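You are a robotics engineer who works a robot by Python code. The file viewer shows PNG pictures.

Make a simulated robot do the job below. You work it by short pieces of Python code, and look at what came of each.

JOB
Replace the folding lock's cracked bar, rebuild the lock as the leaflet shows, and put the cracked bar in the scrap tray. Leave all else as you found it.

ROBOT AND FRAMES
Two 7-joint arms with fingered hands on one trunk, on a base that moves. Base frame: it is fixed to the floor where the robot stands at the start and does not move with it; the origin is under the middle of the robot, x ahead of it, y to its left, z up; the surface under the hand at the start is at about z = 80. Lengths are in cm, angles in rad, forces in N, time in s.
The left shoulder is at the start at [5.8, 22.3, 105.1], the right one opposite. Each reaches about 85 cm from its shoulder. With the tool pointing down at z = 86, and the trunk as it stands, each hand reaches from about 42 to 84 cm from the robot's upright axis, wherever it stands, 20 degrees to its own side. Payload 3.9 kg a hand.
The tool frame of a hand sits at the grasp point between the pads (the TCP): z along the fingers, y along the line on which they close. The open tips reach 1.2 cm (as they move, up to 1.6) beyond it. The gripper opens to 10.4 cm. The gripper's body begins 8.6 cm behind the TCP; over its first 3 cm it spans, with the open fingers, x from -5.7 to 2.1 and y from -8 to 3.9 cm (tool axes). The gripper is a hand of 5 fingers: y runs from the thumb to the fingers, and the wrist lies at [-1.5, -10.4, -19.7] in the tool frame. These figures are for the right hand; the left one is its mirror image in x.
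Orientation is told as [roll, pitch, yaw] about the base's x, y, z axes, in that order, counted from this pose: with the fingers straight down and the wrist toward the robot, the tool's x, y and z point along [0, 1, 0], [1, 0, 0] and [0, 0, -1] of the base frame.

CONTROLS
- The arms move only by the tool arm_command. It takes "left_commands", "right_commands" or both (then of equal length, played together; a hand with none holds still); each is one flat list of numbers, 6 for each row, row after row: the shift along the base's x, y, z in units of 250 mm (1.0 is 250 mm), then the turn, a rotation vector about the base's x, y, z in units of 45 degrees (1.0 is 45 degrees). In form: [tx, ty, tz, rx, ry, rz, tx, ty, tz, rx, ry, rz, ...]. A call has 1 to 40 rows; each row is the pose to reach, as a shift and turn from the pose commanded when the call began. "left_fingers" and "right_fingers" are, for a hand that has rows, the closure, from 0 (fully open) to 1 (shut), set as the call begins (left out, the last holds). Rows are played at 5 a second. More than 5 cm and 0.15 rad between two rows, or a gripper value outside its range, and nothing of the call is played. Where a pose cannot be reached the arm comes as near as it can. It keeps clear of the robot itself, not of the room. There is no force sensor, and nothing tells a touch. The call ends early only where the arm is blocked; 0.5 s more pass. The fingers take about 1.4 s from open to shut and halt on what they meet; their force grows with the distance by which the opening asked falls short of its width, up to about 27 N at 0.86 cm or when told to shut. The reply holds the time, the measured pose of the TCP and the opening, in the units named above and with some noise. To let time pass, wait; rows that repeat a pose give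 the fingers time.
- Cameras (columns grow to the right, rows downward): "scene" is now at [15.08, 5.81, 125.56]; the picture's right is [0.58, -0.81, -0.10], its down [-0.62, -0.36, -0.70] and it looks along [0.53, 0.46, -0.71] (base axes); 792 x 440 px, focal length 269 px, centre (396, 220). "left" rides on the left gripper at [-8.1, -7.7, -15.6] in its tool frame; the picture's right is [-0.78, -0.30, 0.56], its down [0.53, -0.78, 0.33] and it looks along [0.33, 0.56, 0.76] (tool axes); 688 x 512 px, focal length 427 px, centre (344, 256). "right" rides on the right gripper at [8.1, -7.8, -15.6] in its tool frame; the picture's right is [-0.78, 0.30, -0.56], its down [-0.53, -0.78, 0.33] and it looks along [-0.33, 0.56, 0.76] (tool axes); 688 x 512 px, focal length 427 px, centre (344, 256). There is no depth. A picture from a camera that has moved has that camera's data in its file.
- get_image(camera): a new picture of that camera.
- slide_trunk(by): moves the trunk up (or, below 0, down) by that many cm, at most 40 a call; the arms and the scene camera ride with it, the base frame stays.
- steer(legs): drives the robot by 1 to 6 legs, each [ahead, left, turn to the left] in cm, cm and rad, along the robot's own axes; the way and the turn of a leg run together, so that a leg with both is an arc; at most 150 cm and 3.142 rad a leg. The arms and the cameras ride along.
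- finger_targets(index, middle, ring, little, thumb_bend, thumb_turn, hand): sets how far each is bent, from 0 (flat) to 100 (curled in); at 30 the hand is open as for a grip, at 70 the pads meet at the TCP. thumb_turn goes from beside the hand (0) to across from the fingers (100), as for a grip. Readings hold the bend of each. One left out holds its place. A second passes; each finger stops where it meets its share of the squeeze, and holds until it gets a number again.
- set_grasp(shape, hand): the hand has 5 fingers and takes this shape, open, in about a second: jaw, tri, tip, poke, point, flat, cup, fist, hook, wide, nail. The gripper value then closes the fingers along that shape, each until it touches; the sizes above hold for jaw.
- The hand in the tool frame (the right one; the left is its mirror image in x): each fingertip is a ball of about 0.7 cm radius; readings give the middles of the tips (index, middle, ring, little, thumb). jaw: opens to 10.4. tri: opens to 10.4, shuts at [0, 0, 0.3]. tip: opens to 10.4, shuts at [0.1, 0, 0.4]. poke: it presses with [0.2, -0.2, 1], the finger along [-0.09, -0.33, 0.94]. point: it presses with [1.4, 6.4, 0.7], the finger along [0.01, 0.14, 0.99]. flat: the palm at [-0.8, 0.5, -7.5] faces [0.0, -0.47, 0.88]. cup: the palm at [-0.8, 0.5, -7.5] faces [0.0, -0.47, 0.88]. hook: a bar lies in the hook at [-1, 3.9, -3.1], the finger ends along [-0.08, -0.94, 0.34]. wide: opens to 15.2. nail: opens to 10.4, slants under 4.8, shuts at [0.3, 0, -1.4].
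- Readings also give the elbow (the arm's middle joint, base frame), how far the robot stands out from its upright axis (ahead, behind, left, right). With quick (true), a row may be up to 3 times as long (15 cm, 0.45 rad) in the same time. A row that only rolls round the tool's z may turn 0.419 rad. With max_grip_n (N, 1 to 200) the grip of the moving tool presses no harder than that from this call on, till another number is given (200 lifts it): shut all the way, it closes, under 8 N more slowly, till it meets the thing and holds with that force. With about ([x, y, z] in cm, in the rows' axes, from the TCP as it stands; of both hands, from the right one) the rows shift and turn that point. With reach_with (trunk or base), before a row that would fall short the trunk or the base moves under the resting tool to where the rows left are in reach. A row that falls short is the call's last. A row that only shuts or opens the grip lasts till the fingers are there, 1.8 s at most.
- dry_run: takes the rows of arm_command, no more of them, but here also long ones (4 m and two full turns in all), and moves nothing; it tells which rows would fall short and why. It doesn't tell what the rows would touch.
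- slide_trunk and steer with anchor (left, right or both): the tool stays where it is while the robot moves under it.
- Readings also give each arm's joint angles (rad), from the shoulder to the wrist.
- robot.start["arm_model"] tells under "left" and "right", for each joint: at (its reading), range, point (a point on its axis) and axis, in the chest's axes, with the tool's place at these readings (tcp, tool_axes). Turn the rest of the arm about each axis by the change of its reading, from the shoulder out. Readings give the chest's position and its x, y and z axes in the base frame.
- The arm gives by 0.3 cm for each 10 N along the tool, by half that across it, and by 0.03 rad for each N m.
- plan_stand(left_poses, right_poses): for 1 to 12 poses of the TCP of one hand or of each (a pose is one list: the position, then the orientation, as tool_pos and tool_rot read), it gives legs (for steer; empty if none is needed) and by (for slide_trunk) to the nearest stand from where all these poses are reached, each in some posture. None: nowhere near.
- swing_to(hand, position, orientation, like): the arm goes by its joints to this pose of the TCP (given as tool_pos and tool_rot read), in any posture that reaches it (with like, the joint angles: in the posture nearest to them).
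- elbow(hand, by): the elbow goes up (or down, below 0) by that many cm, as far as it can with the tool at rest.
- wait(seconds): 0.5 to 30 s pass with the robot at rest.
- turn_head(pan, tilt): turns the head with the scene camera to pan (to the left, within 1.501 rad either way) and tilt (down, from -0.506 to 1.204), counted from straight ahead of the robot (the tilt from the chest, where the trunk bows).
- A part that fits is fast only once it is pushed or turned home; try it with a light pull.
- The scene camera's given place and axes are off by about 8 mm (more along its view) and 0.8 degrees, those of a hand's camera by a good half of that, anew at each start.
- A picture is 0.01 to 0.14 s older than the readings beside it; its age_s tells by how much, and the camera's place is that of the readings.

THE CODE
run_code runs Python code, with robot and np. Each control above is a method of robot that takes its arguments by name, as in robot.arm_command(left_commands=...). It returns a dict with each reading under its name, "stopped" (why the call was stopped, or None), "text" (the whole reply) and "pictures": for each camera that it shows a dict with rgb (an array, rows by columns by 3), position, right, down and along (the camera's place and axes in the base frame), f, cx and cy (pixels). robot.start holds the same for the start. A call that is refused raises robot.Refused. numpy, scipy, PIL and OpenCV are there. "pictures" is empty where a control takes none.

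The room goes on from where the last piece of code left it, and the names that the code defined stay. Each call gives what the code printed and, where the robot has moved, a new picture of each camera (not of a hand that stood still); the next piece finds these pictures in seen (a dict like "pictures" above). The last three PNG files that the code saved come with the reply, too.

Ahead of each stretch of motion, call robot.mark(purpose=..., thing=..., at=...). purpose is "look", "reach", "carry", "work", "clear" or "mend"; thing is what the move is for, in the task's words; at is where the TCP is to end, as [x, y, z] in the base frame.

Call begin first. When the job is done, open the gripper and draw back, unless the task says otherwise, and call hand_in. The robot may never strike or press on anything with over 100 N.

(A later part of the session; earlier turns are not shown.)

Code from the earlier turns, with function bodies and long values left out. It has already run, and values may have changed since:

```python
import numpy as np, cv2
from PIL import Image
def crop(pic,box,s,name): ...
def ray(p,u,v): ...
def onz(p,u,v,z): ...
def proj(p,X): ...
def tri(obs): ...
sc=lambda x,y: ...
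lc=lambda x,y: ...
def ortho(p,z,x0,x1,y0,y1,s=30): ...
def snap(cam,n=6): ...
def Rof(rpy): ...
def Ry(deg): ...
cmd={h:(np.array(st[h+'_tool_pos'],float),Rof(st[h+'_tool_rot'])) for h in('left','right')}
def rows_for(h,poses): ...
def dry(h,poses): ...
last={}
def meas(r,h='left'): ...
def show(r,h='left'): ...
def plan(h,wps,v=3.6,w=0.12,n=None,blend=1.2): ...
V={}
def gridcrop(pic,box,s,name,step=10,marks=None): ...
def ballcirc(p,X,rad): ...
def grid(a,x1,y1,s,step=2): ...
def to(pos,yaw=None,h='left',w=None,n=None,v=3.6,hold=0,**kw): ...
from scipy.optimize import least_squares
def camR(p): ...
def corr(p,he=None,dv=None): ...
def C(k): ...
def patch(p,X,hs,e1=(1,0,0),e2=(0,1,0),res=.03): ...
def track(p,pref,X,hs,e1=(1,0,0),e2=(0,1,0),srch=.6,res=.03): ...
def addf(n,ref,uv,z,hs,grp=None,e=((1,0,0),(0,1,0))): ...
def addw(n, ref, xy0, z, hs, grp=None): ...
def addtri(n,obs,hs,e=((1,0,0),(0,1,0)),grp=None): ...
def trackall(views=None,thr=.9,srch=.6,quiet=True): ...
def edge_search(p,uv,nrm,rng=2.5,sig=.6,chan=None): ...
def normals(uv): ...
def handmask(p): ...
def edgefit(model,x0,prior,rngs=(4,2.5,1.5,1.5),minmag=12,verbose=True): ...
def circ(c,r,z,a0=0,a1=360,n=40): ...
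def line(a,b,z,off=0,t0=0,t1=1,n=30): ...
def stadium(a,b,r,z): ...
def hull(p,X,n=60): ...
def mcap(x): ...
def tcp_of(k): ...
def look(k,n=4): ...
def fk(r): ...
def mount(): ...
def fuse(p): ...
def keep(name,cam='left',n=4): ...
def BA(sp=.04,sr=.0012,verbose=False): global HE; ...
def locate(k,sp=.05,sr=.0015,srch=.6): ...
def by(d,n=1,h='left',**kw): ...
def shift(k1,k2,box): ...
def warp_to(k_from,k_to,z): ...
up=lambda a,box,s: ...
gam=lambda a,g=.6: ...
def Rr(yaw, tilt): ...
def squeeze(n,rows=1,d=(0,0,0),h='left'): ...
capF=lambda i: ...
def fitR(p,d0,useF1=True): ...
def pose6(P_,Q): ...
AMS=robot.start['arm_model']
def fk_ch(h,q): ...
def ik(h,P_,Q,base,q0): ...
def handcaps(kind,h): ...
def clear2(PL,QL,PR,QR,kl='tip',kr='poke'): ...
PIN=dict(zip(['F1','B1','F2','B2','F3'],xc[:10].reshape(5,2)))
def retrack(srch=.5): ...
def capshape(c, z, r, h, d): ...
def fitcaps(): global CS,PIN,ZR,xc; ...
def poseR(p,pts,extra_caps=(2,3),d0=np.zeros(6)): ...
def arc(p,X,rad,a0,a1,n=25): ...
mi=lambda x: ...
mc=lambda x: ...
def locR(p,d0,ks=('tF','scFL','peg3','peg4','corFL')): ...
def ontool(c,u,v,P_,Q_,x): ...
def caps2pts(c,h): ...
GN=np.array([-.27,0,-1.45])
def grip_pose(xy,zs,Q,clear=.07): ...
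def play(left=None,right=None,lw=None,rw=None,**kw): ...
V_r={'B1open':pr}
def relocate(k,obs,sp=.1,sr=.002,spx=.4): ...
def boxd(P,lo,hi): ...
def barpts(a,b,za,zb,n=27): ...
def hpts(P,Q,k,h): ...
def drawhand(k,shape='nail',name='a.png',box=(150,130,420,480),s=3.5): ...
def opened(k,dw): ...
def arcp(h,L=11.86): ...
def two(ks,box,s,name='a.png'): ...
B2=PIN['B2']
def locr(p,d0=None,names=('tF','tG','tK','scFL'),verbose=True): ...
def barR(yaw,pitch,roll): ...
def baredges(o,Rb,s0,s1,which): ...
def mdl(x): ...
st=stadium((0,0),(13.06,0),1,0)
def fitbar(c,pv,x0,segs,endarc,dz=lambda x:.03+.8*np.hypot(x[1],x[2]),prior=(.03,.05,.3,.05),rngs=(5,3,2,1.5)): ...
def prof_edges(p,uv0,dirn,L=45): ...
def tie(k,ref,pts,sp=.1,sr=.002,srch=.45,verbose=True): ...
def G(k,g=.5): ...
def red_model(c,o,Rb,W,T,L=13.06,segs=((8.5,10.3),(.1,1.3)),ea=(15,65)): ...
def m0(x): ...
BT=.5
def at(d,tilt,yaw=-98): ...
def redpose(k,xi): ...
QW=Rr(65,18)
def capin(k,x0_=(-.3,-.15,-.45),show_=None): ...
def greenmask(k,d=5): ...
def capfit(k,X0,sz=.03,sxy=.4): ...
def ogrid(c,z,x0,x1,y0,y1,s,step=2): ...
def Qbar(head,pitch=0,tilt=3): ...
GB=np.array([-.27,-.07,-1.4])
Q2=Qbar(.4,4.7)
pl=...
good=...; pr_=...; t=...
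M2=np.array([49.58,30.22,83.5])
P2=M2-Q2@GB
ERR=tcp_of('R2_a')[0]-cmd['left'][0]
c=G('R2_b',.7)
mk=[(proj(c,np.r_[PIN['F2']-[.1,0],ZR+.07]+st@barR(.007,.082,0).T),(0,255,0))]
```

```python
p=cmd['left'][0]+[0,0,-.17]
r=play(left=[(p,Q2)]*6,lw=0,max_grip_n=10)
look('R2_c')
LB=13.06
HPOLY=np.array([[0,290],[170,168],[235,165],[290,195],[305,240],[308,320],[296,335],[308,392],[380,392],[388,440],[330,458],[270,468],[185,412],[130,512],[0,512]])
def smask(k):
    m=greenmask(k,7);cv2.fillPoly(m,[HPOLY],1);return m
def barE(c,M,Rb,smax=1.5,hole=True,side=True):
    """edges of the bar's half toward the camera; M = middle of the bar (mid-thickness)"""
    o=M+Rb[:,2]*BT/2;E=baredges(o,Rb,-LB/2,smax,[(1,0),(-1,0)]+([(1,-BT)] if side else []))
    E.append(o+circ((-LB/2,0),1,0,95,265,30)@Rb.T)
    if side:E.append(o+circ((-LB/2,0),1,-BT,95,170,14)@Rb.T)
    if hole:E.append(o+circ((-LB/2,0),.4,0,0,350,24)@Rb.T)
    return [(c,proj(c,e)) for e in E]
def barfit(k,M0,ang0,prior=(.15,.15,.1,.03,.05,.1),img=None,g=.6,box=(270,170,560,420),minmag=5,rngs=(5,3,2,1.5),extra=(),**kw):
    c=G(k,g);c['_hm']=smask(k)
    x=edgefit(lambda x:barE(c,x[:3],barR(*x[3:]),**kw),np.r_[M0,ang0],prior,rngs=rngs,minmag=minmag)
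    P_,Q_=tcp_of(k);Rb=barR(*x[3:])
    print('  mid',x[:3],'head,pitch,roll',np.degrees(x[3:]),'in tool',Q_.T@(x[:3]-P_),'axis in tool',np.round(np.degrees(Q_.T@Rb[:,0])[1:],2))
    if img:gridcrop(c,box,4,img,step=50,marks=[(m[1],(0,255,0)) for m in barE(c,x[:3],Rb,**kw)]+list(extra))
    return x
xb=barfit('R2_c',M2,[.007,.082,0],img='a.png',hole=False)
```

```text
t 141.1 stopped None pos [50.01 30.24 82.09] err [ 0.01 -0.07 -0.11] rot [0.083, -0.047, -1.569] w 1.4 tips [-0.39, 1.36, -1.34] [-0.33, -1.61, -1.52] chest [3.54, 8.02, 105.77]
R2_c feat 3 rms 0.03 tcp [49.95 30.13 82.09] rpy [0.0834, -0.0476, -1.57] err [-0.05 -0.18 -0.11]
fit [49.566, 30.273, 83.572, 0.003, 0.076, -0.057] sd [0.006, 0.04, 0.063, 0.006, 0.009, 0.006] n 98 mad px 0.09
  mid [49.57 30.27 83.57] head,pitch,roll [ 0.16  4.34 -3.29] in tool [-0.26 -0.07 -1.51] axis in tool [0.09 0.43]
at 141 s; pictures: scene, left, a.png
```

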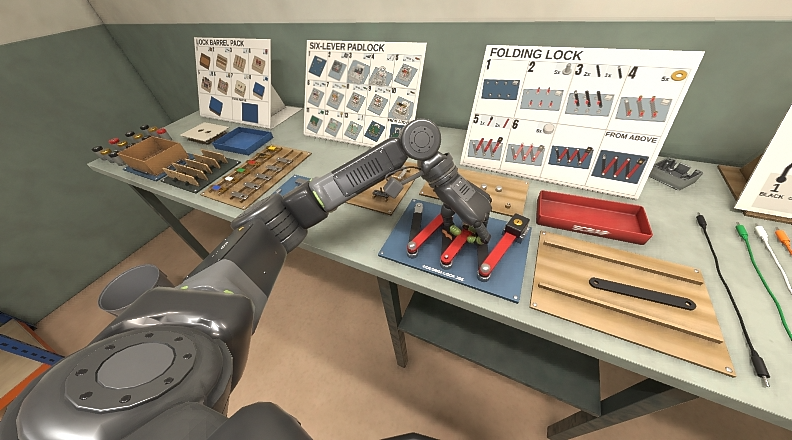

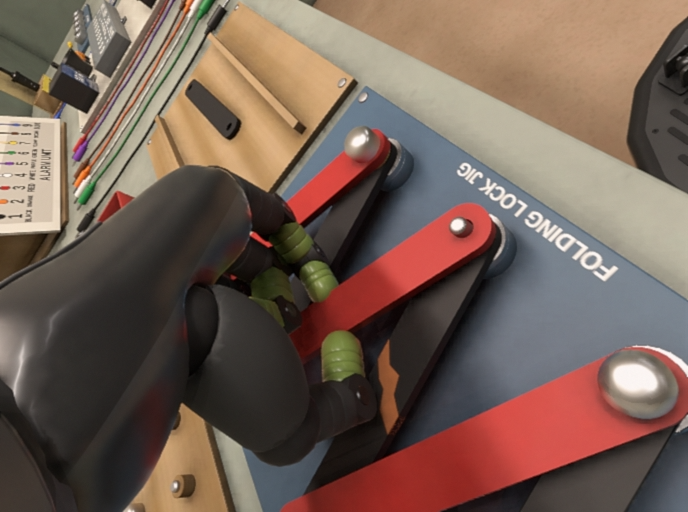

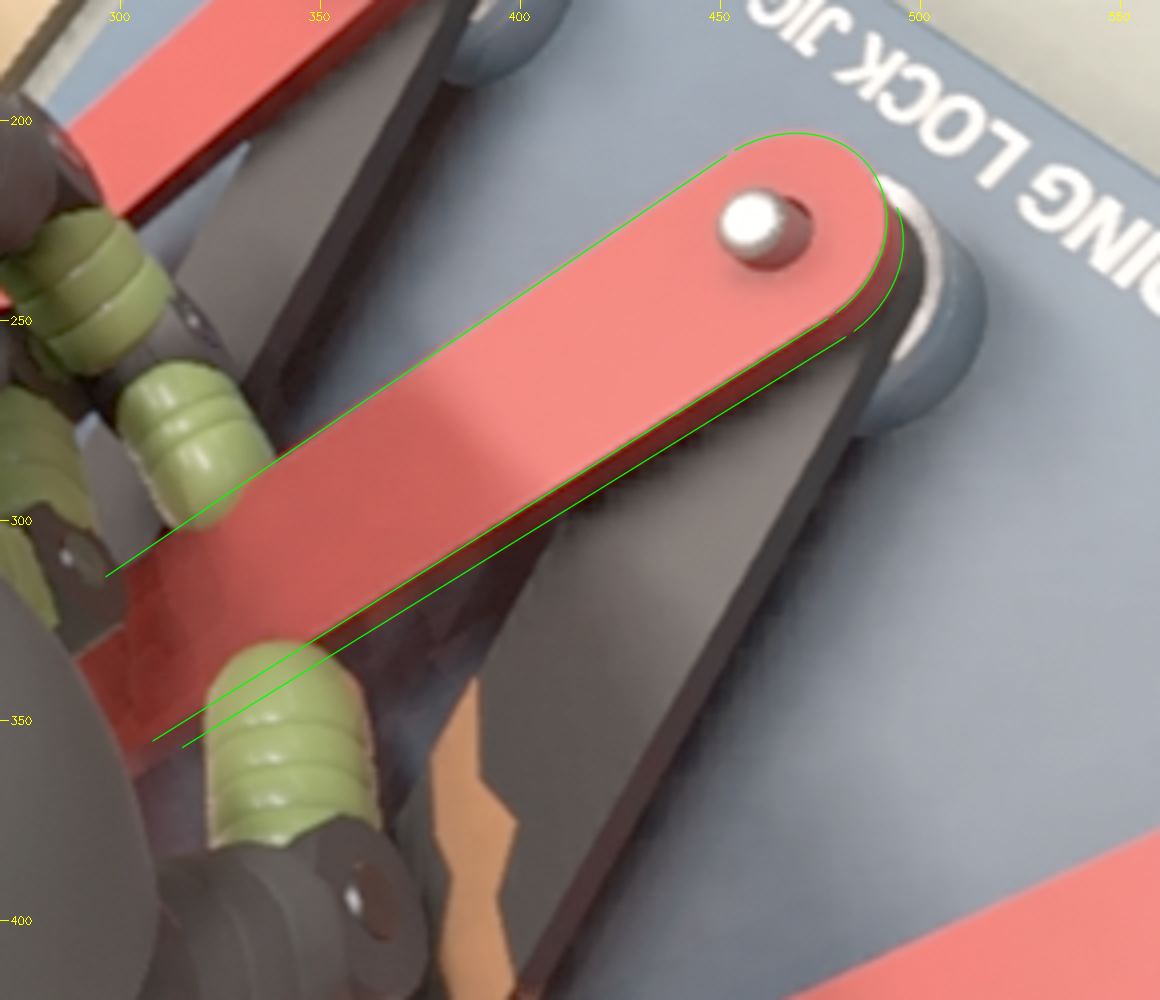

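```python
RAILM=np.array([54.62,15.8]);RU=np.array([.276,-.961]);MR2=np.r_[RAILM+2.3*RU,81.35+.25]
Q3=Qbar(16,0);robot.mark(purpose='carry',thing='middle red bar',at=[float(x) for x in MR2-Q3@GB])
W0=cmd['left'][0]+Q2@GB
def atb(d,head,pitch,tilt=3): Q=Qbar(head,pitch,tilt);return (W0+np.array(d,float)-Q@GB,Q)
r=play(left=[atb((.02,0,.15),.4,3.6),atb((.03,0,.5),.4,1.8),atb((.04,0,1.1),.4,.3),atb((.04,0,1.7),.4,0)])
look('R2_d');xb=barfit('R2_d',xb[:3]+[0,0,1.7],[.003,0,-.05],img='a.png')
```

```text
t 142.5 stopped None pos [49.8  30.19 83.84] err [-0.13 -0.12 -0.04] rot [0.005, -0.046, -1.565] w 1.34 tips [-0.43, 1.43, -1.26] [-0.33, -1.61, -1.52] chest [3.56, 8.02, 105.77]
R2_d feat 2 rms 0.04 tcp [49.75 30.23 83.82] rpy [0.005, -0.0461, -1.5663] err [-0.18 -0.09 -0.05]
fit [49.473, 30.2, 85.045, -0.005, 0.001, -0.087] sd [0.004, 0.037, 0.061, 0.005, 0.009, 0.006] n 125 mad px 0.1
  mid [49.47 30.2  85.04] head,pitch,roll [-0.31  0.07 -4.97] in tool [-0.27  0.08 -1.22] axis in tool [0.57 0.24]
at 142 s; pictures: scene, left, a.png
```

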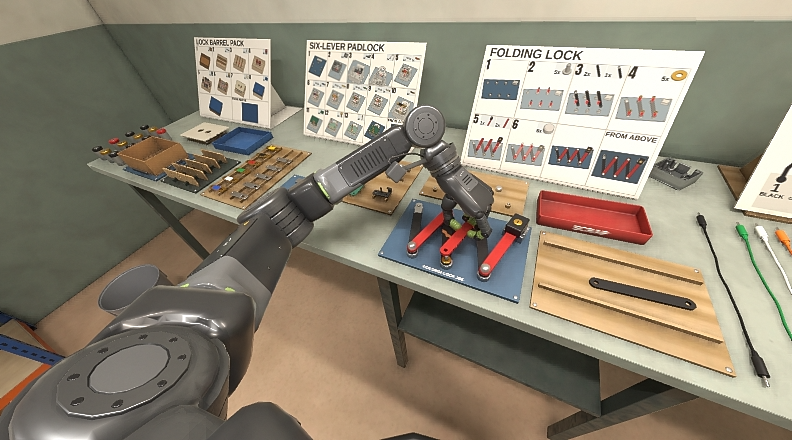

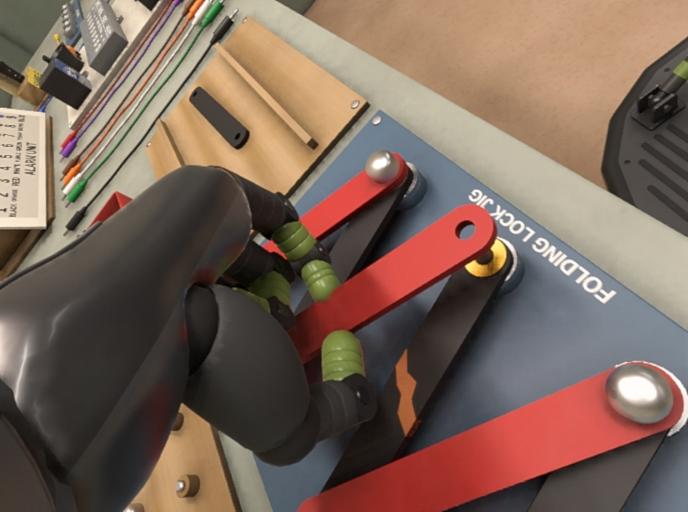

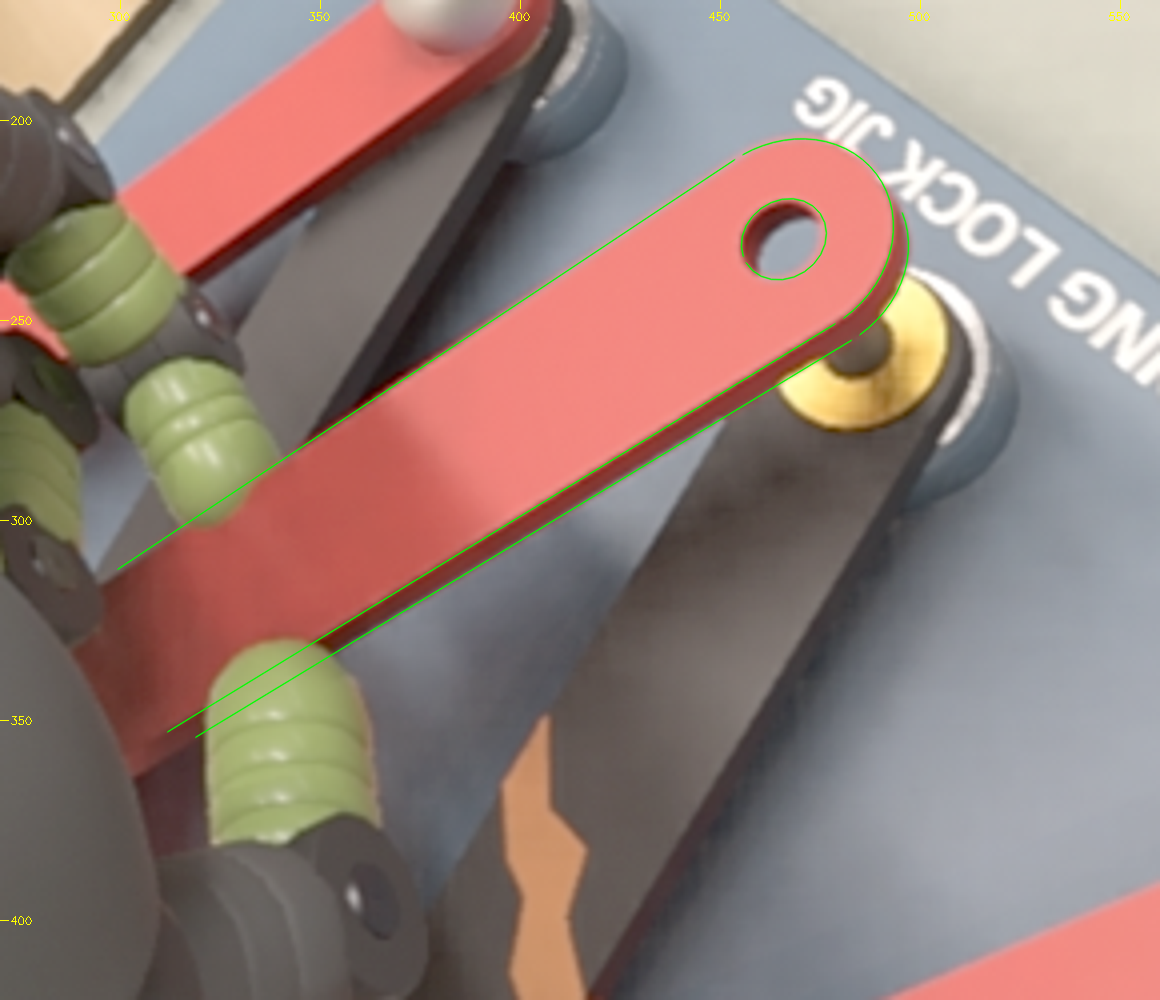

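```python
Q3=Qbar(16,0,1);E0=np.array([-.1,-.15,-.1]);P3=MR2-Q3@GB-E0;p0=cmd['left'][0]
ps=plan('left',[(p0+[0,0,2.6],cmd['left'][1]),(np.r_[p0[:2]+[1,-5],86.9],Qbar(5,0,2)),(P3+[-.5,1.5,6.2],Q3),(P3+[0,0,3.5],Q3),(P3+[0,0,.8],Q3)],blend=.7,v=3.2)
print([np.round(p,1).tolist() for p,_ in ps]);t=dry('left',ps);print(t[:100])
if t.startswith('every'):
    r=play(left=ps)
    look('R2_e');P_,Q_=tcp_of('R2_e');xb=barfit('R2_e',P_+Q_@GB,[np.radians(16),0,-.05],img='a.png')
```

```text
[[49.9, 30.3, 84.5], [50.0, 30.1, 86.2], [50.6, 27.2, 86.7], [51.4, 24.1, 86.9], [52.7, 21.1, 86.7], [53.9, 18.2, 86.6], [55.1, 15.3, 86.3], [55.6, 13.8, 83.6], [55.6, 13.7, 81.7], [55.6, 13.7, 81.1]]
every row is in reach
left fingertips at the last pose, as now bent (base frame): [[55.6, 12.2, 82.3
t 145.6 stopped None pos [55.49 13.62 81.06] err [-0.15 -0.1  -0.04] rot [0.004, -0.016, -1.293] w 1.34 tips [-0.43, 1.43, -1.26] [-0.33, -1.61, -1.52] chest [3.49, 8.04, 105.7]
R2_e feat 0 rms 0 tcp [55.54 13.58 81.08] rpy [0.0037, -0.0156, -1.2933] err [-0.1  -0.15 -0.02]
fit [55.267, 13.521, 82.374, 0.269, 0.015, -0.016] sd [0.01, 0.033, 0.059, 0.005, 0.008, 0.006] n 124 mad px 0.16
  mid [55.27 13.52 82.37] head,pitch,roll [15.4   0.86 -0.93] in tool [-0.27 -0.   -1.29] axis in tool [ 0.51 -0.63]
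at 146 s; pictures: scene, left, a.png
```

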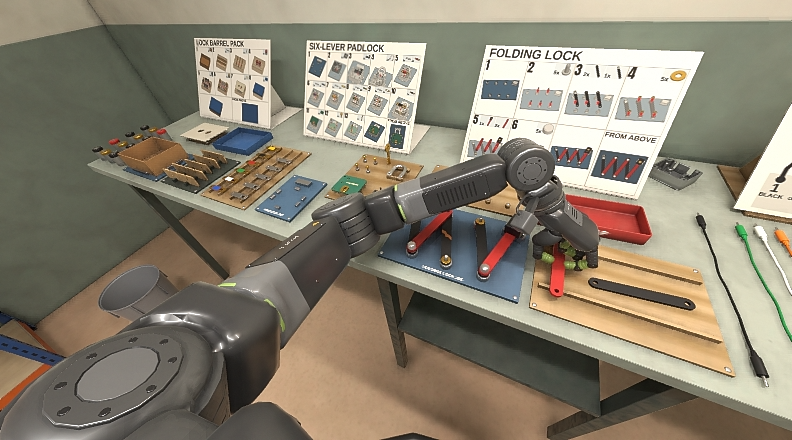

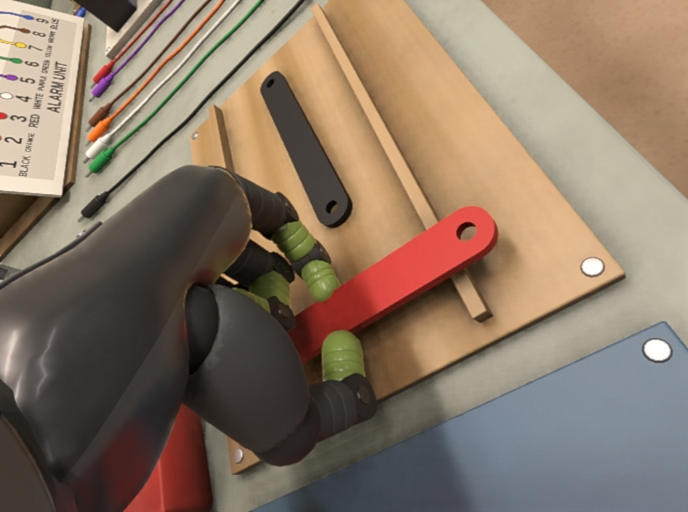

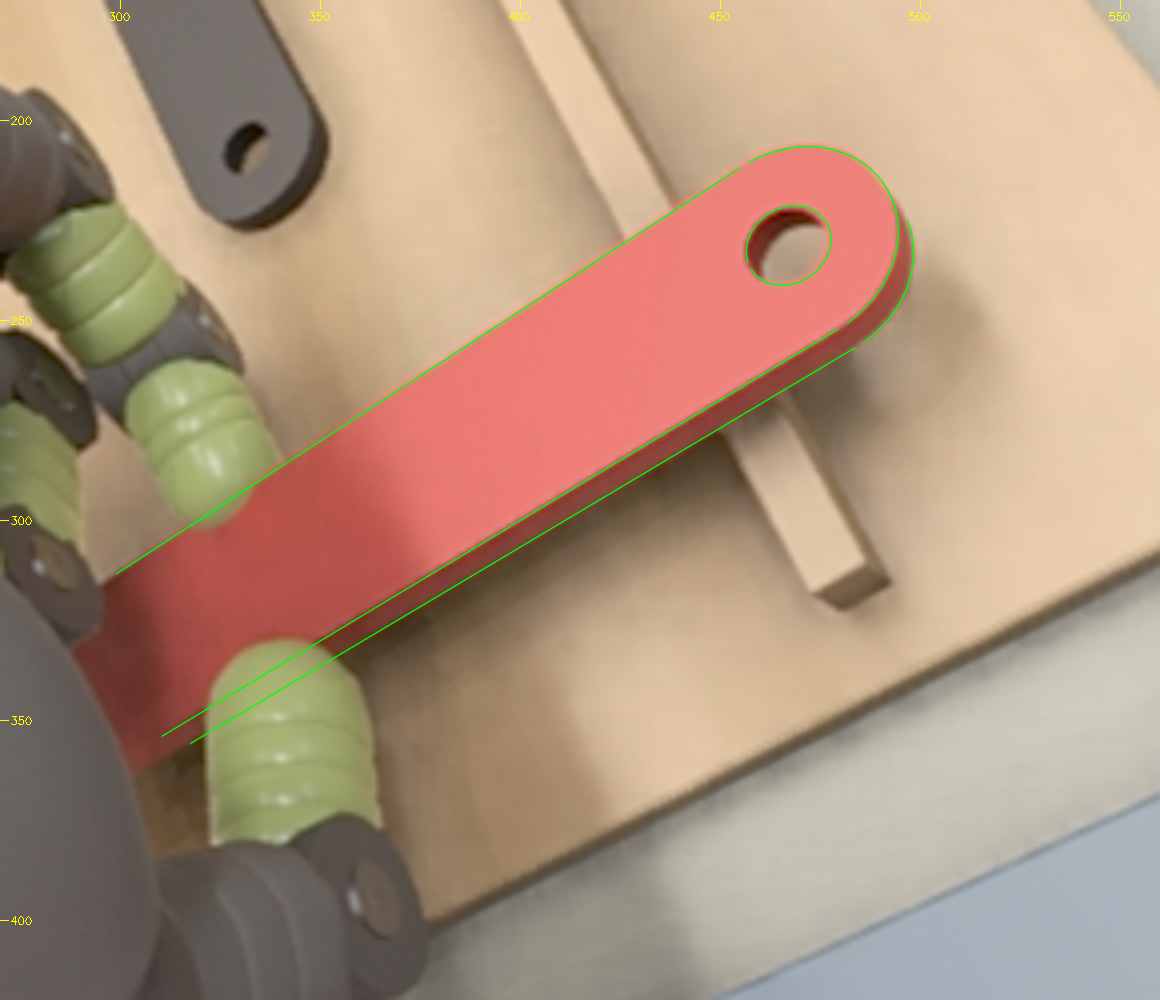

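```python
r=by([0,0,-.85],n=3)
robot.mark(purpose='clear',thing='middle red bar',at=[float(x) for x in cmd['left'][0]+[0,0,4]])
r=play(left=[cmd['left']]*2,lw=2.9)
keep('R2_f');P_,Q_=tcp_of('R2_f');xR2=barfit('R2_f',np.r_[xb[:2],81.57],[np.radians(15.4),0,0],prior=(.15,.15,.05,.03,.003,.003),img='a.png');print(P_)
```

```text
t 146.5 stopped None pos [55.49 13.69 80.28] err [-0.15 -0.03  0.03] rot [0.006, -0.017, -1.293] w 1.35 tips [-0.43, 1.43, -1.26] [-0.4, -1.61, -1.51] chest [3.46, 8.03, 105.71]
t 148.3 stopped None pos [55.48 13.66 80.12] err [-0.16 -0.06 -0.13] rot [0.004, -0.016, -1.293] w 2.91 tips [-0.18, 2.19, -1.38] [-0.23, -2.18, -1.48] chest [3.48, 8.03, 105.7]
fit [55.196, 13.594, 81.742, 0.274, 0.023, -0.027] sd [0.011, 0.035, 0.065, 0.005, 0.009, 0.006] n 135 mad px 0.17
  mid [55.2  13.59 81.74] head,pitch,roll [15.68  1.3  -1.54] in tool [-0.33  0.04 -1.58] axis in tool [ 0.24 -1.07]
[55.51 13.7  80.16]
at 148 s; pictures: scene, left, a.png
```

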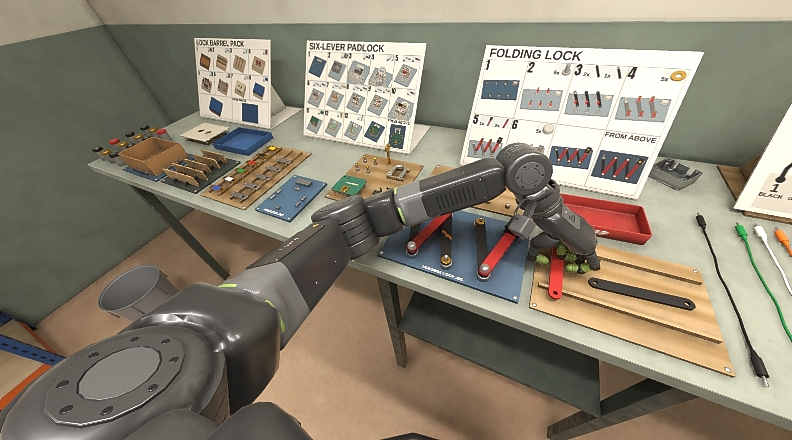

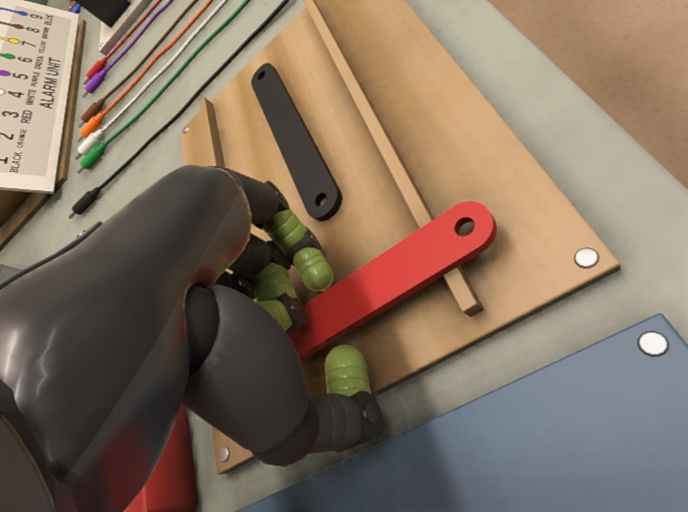

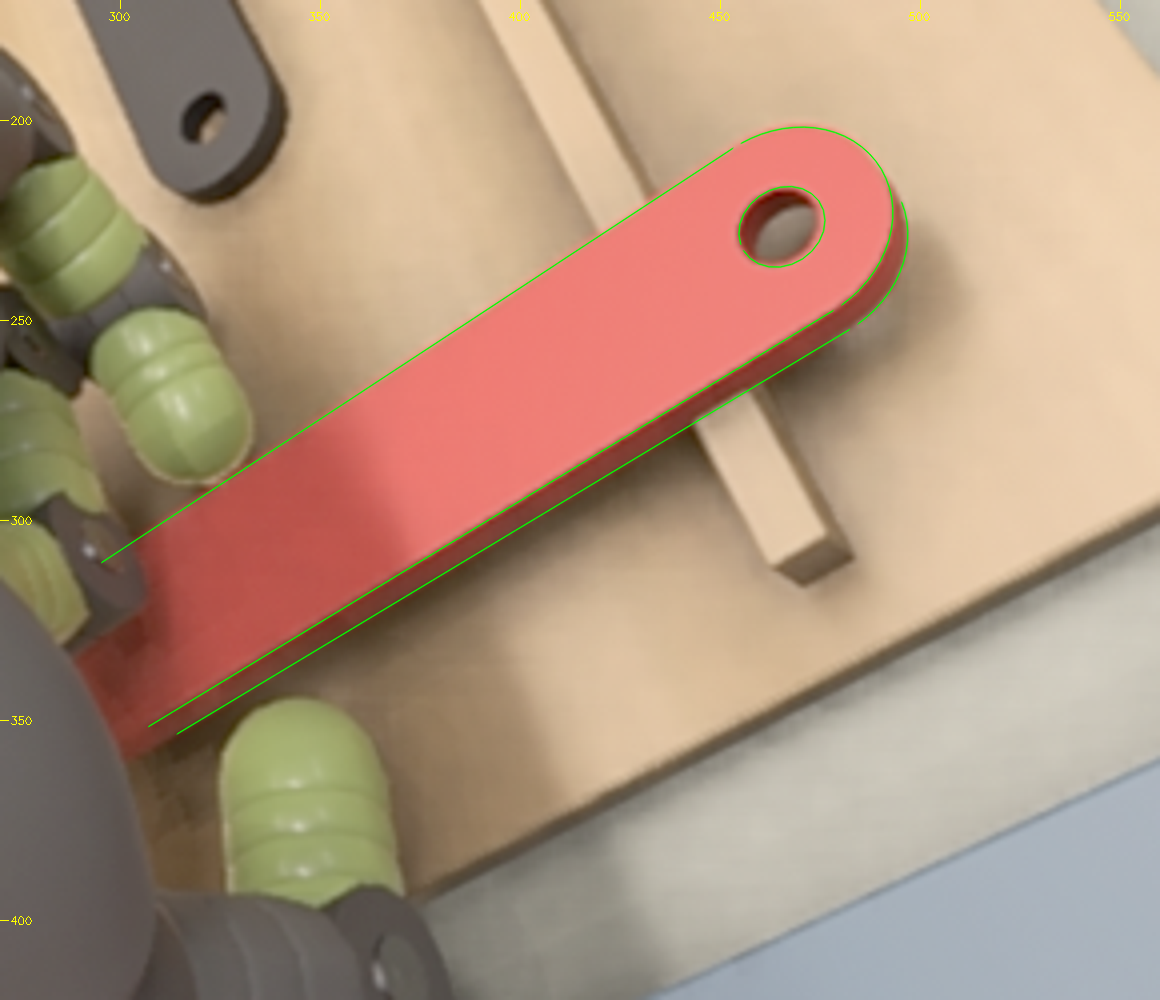

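```python
def efit(model,x0,prior,rngs=(4,2.5,1.5,1.5),minmag=6,verbose=True,sig=.5):
    x=np.array(x0,float);prior=np.array(prior,float);x0=x.copy()
    for rng in rngs:
        tg=[]
        for m in model(x):
            p,uv=m[:2];n=normals(uv);q,mag,ok=edge_search(p,uv,n,rng,chan=m[2] if len(m)>2 else None)
            ii=np.clip(uv.astype(int),0,[p['rgb'].shape[1]-1,p['rgb'].shape[0]-1])
            tg.append((q,n,ok&(mag>minmag)&(p['_hm'][ii[:,1],ii[:,0]]==0)))
        def raw(x): return np.concatenate([(((m[1]-q)*n).sum(1)[ok]) for m,(q,n,ok) in zip(model(x),tg)])
        def res(x):
            e=raw(x)/sig;c_=max(rng/3/sig,1);return np.r_[np.sign(e)*c_*np.sqrt(np.log1p((e/c_)**2)),(x-x0)/prior]
        s=least_squares(res,x,x_scale=prior);x=s.x
    if verbose:e=raw(x);print('fit',np.round(x,3).tolist(),'sd',np.round(np.sqrt(np.diag(np.linalg.pinv(s.jac.T@s.jac))),3).tolist(),'n',len(e),'mad',round(np.median(abs(e)),2))
    return x
DIM=dict(W=1.,T=.5,H=.4)
def barE(c,M,Rb,smax=1.5,hole=True,side=True,W=None,T=None,H=None):
    W=W or DIM['W'];T=T or DIM['T'];H=H or DIM['H']
    o=M+Rb[:,2]*.25;E=baredges(o,Rb,-LB/2,smax,[(W,0),(-W,0)]+([(W,-T)] if side else []))
    E.append(o+circ((-LB/2,0),W,0,95,265,30)@Rb.T)
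    if side:E.append(o+circ((-LB/2,0),W,-T,95,170,14)@Rb.T)
    if hole:E.append(o+circ((-LB/2,0),H,0,0,350,24)@Rb.T)
    return [(c,proj(c,e)) for e in E]
c=G('R2_f',.6);c['_hm']=smask('R2_f')
x=efit(lambda x:barE(c,x[:3],barR(x[3],0,0),W=x[4],T=x[5],H=x[6]),[55.2,13.55,81.6,.27,1,.5,.4],[.2,.2,.1,.03,.03,.1,.05])
for k in('R2_a','R2_b'):
    c=G(k,.6);c['_hm']=smask(k)
    efit(lambda x:barE(c,x[:3],barR(x[3],x[4],x[5]),W=x[6],T=x[7],hole=False),[49.56,30.22,83.5,.007,.082,-.03,1,.5],[.2,.2,.03,.03,.005,.03,.03,.1])
def full(c,M,Rb,W=1.,H=.4,holes=(0,1)):
    o=M+Rb[:,2]*.25;E=baredges(o,Rb,-LB/2,LB/2,[(W,0),(-W,0)])+[o+circ((LB/2,0),W,0,-80,80,20)@Rb.T]
    E+=[o+circ((-LB/2,0),W,-.5,120,240,20)@Rb.T]+[o+circ(((2*i-1)*LB/2,0),H,0,0,350,16)@Rb.T for i in holes]
    return [(c,proj(c,e)) for e in E]
cs=[G(k,.6) for k in('R2_e','R2_f')]
xs=efit(lambda x:sum([full(c,x[:3],barR(x[3],0,0)) for c in cs],[]),[58,.8,80.8,np.radians(-70)],[.4,.4,.05,.05],rngs=(6,4,2.5,1.5))
print(np.degrees(xs[3]))
gridcrop(cs[1],(230,40,380,240),5,'a.png',step=50,marks=[(m[1],(0,255,0)) for m in full(cs[1],xs[:3],barR(xs[3],0,0))]);
```

```text
fit [55.231, 13.532, 81.618, 0.261, 1.021, 0.479, 0.373] sd [0.024, 0.052, 0.093, 0.001, 0.007, 0.011, 0.005] n 139 mad 0.14
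fit [49.61, 30.236, 83.501, 0.003, 0.081, -0.051, 1.023, 0.011] sd [0.013, 0.018, 0.03, 0.003, 0.005, 0.024, 0.013, 0.013] n 111 mad 0.08
fit [49.592, 30.245, 83.501, 0.003, 0.081, -0.065, 1.013, 0.492] sd [0.013, 0.02, 0.03, 0.003, 0.005, 0.022, 0.013, 0.026] n 114 mad 0.12
fit [58.115, 0.787, 80.804, -1.227] sd [0.014, 0.018, 0.017, 0.001] n 178 mad 0.37
-70.28992225506518
at 148 s; pictures: a.png
```

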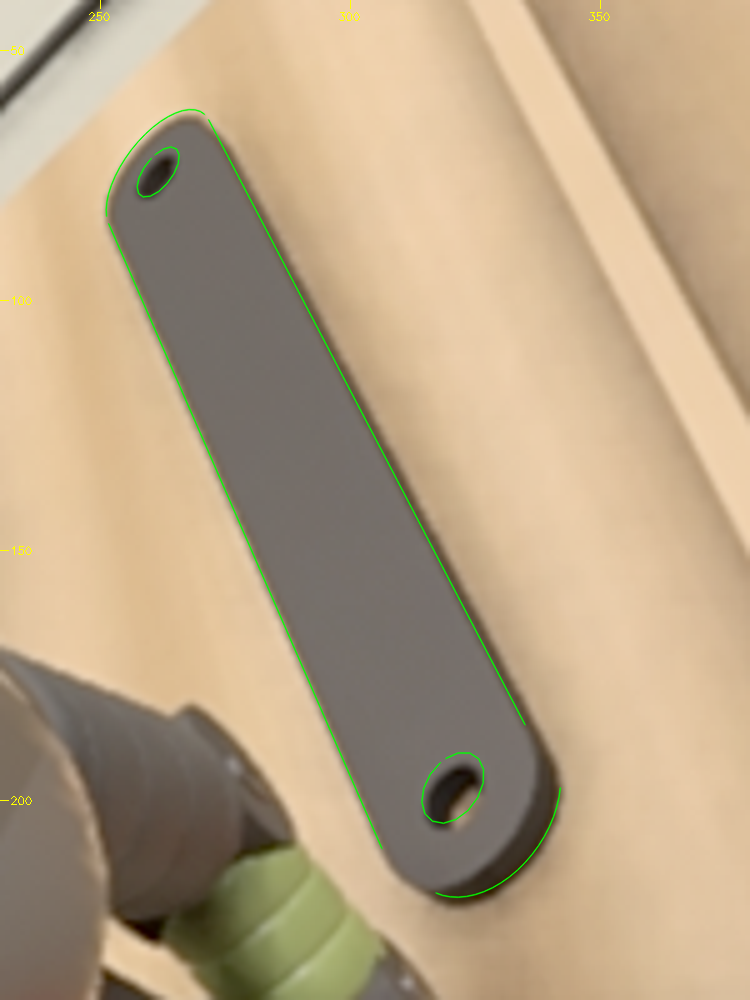

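```python
DIM.update(W=1.015,T=.49,H=.373);SPARE=xs.copy()
QF=Rr(-40,2);PB=np.r_[B2,82.3+.7]-QF@GN;E0=np.array([-.1,-.2,-.15]);p0=cmd['left'][0]
robot.mark(purpose='mend',thing='back right rivet pin and black bar: seat in the nest',at=[float(x) for x in PB])
ps=plan('left',[(p0+[0,0,4],Q3),(p0+[0,3,6.6],Rr(-68,1)),(PB-E0+[0,-2,5.2],QF),(PB-E0+[0,0,4.2],QF),(PB-E0+[0,0,2.6],QF)],blend=.7,v=3.6)
a,ra=opened('nail',1.8)
print([(np.round(p,1).tolist(),round((boxd(p+a@Q.T,(55.65,21.4,82),(60,24.5,85.1))-ra).min(),1)) for p,Q in ps])
r=play(left=ps,lw=3.0)
look('B2_f')
c=G('B2_f',.7)
mk=[(proj(c,circ(B2,1.2,80.78)),(255,255,0)),(proj(c,circ(B2,1.2,82.0)),(255,255,0)),(proj(c,stadium(PIN['F3'],B2,1,82.51)),(0,255,255)),(proj(c,circ(B2,.8,82.64)),(255,0,255)),(proj(c,circ(B2,.24,83.65)),(0,255,0))]
gridcrop(c,(300,280,440,400),7,'a.png',marks=mk);
```

```text
[([55.6, 13.7, 80.9], np.float64(1.3)), ([55.6, 13.7, 83.0], np.float64(1.9)), ([55.6, 15.4, 85.7], np.float64(2.4)), ([55.8, 18.1, 86.9], np.float64(2.7)), ([56.0, 20.9, 86.9], np.float64(2.6)), ([56.2, 23.6, 86.9], np.float64(2.5)), ([56.4, 26.4, 86.9], np.float64(2.5)), ([56.5, 29.2, 86.4], np.float64(2.5)), ([56.5, 30.3, 85.0], np.float64(2.1)), ([56.5, 30.3, 84.3], np.float64(1.8))]
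t 150.8 stopped None pos [56.39 30.09 84.18] err [-0.16 -0.19 -0.12] rot [-0.001, -0.028, -0.698] w 3.05 tips [-0.18, 2.19, -1.38] [-0.22, -2.31, -1.46] chest [3.43, 8.04, 105.6]
B2_f feat 3 rms 0.09 tcp [56.35 29.98 84.21] rpy [-0.0009, -0.0292, -0.6982] err [-0.19 -0.3  -0.09]
at 151 s; pictures: scene, left, a.png
```

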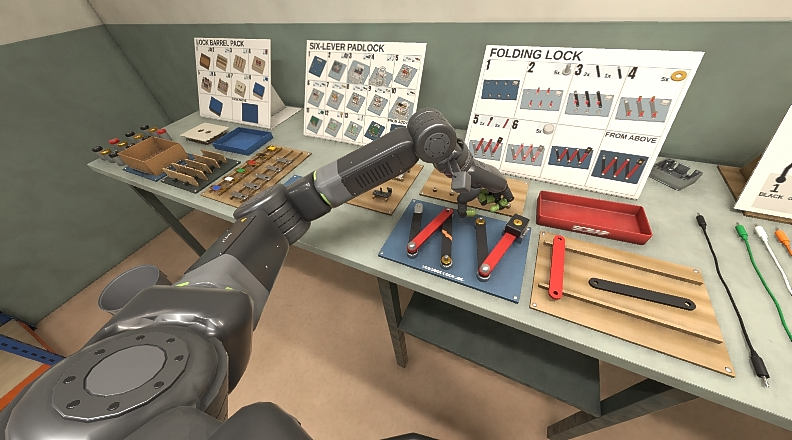

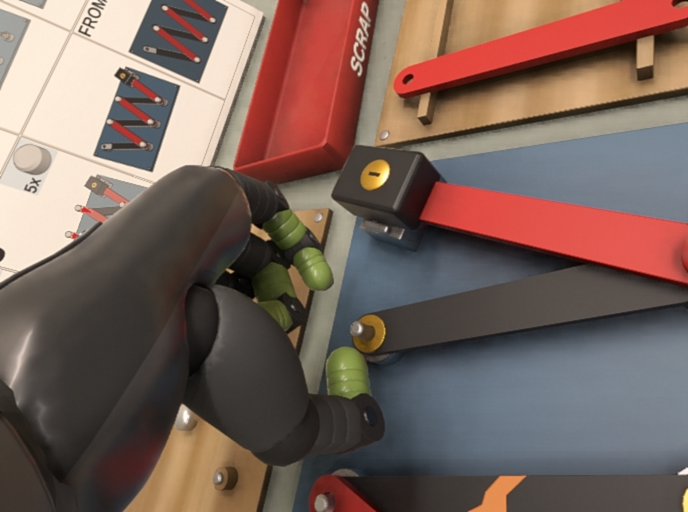

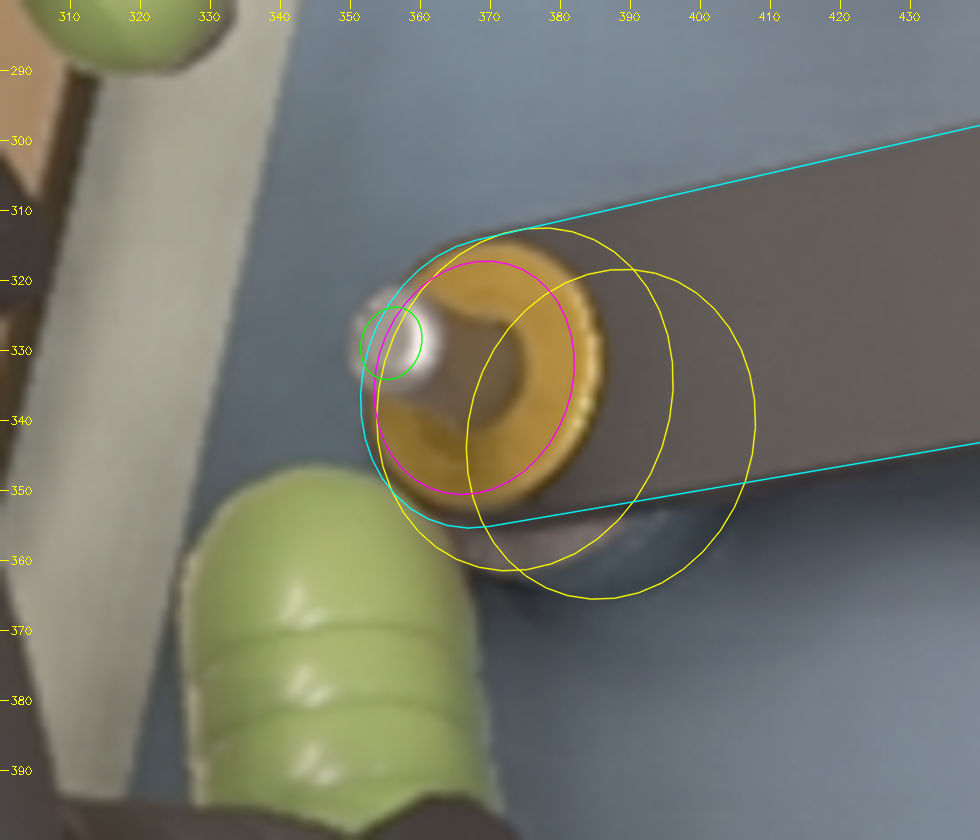

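```python
c=G('B2_f',1.0);c['_hm']=smask('B2_f')
def pinshape(c0,r,z0,z1,d): return np.concatenate([circ(c0,r,z0,n=40),circ(c0,r,z1-d,n=40),circ(c0,r-d,z1,n=40)])
xw=efit(lambda x:[(c,hull(c,np.r_[circ(x[:2],x[2],82.51),circ(x[:2],x[2],82.64)]))],[*B2,.9],[.2,.2,.1])
c2=G('R2_d',1.0);c2['_hm']=smask('R2_d')
xw2=efit(lambda x:[(c2,hull(c2,np.r_[circ(x[:2],x[2],82.51),circ(x[:2],x[2],82.64)])[np.r_[0:24,48:60]])],[*PIN['F2'],.9],[.2,.2,.1])
ims=[up(gam(V['B2_f']['rgb'],.8),(285,235,395,375),6),up(gam(V['park3_b']['rgb'],.8),(285,235,395,375),6)]
Image.fromarray(np.concatenate(ims,1)).save('a.png')
Image.fromarray(np.concatenate([up(gam(V_r['F2_a']['rgb'],.8),(140,85,290,185),8),up(gam(V_r['B2_a']['rgb'],.8),(270,130,420,230),8)],0)).save('b.png')
```

```text
fit [56.219, 29.864, 0.885] sd [0.007, 0.006, 0.005] n 49 mad 0.19
fit [43.138, 30.121, 0.907] sd [0.006, 0.01, 0.008] n 33 mad 0.05
at 151 s; pictures: a.png, b.png
```

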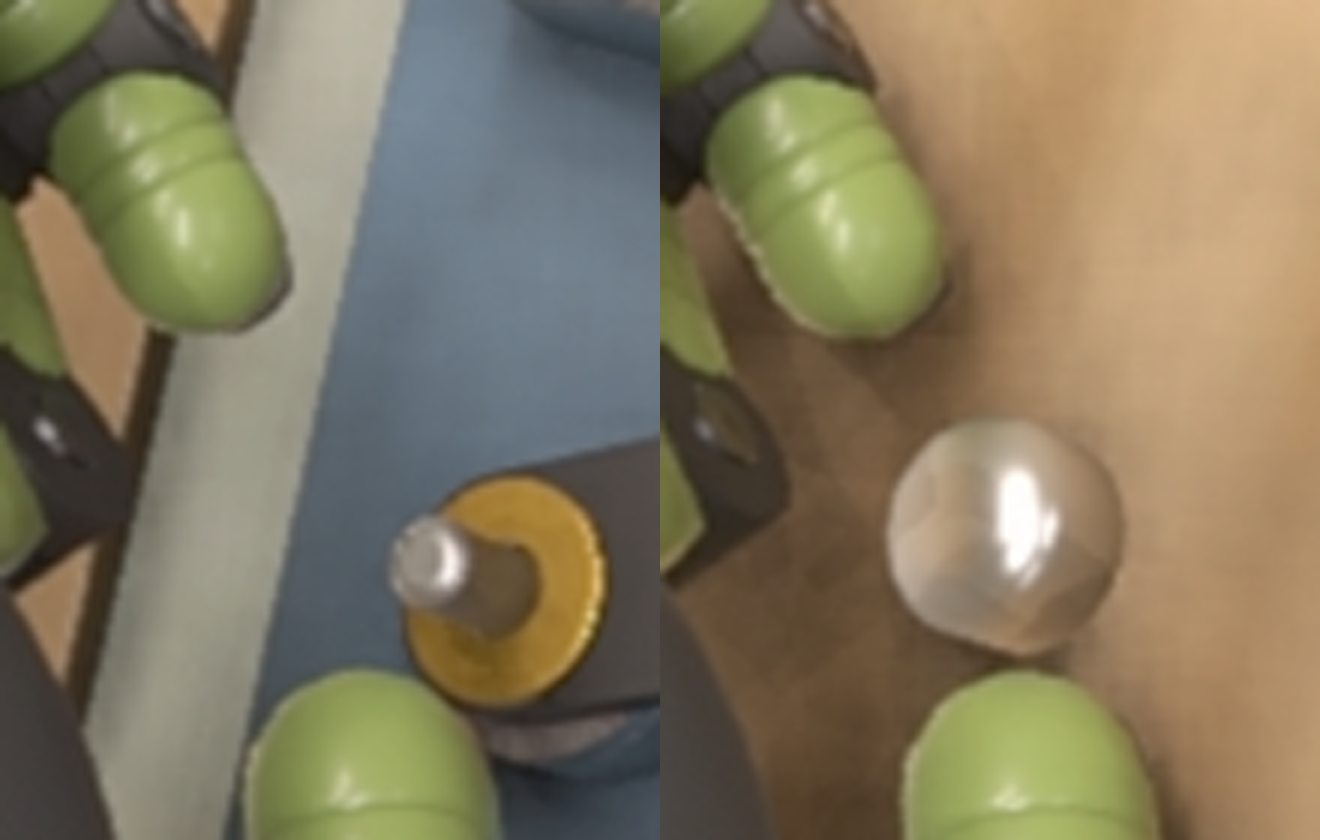

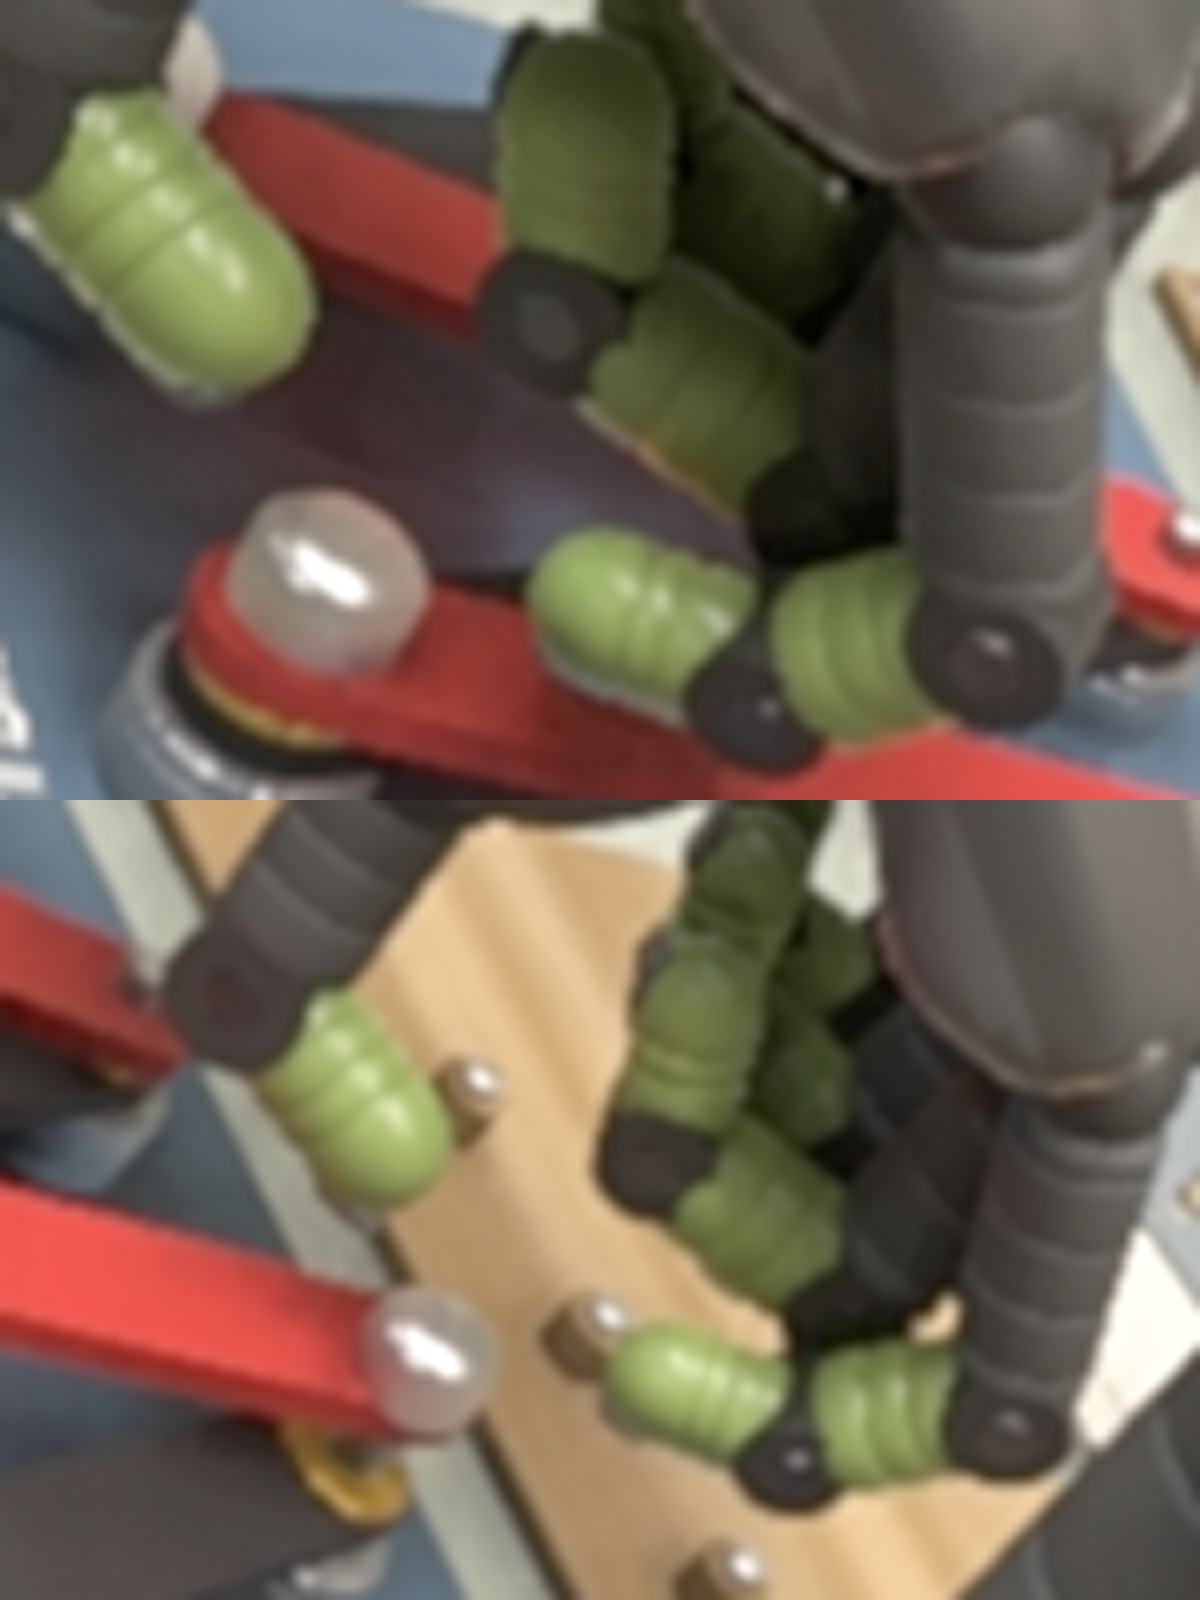

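```python
EP=np.array([52.4,43.8,82.8]);ims=[]
views=[('B1_d',C('B1_d')),('B1_a',C('B1_a')),('aboveF1',C('aboveF1')),('rE2f',corr(V_r['E2_f'],locr(V_r['E2_f'],verbose=False))),('rB1',corr(V_r['B1open'],locr(V_r['B1open'],verbose=False)))]
VW=dict(views)
for n,c in views:
    u,v=proj(c,EP);print(n,round(u),round(v))
    if 0<u<688 and 0<v<512:
        u,v=int(u),int(v);c=dict(c);c['rgb']=gam(c['rgb'],.8);ims.append(gridcrop(c,(u-35,v-35,u+45,v+35),6,'a.png'))
Image.fromarray(np.concatenate(ims[:4],1)).save('a.png')
for k in V:
    u,v=proj(C(k),EP)
    if 20<u<668 and 20<v<492:print(k,round(u),round(v),end='; ')
```

```text
B1_d 302 487
B1_a 309 483
aboveF1 291 268
rE2f 312 153
rB1 312 167
start 357 223; nailopen 357 223; aboveF1 291 268; F1_86 246 247; F1_83 219 228; F1_t 213 226; F1_t2 213 226; F1_g 213 223; F1_p 218 226; hold0 215 224; hold1 223 234; F1_g2 226 234; F1_p2 228 233; F1_p3 230 234; F1_p4 233 238; F1_r 236 240; tipopen 256 315; steered 255 313; F1_a 221 340; F1_b 197 333; F1_c 199 335; F1_d 210 337; F1_e 209 337; F1_f 204 334; F1_h 210 337; nail2 211 377; F1_i 182 437; F1_j 167 440; B1_a 309 483; B1_c 295 490; B1_d 302 487; F2_a 149 443; F2_b 131 441; F2_c 131 441; F2_d 140 438;
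at 151 s; pictures: a.png
```

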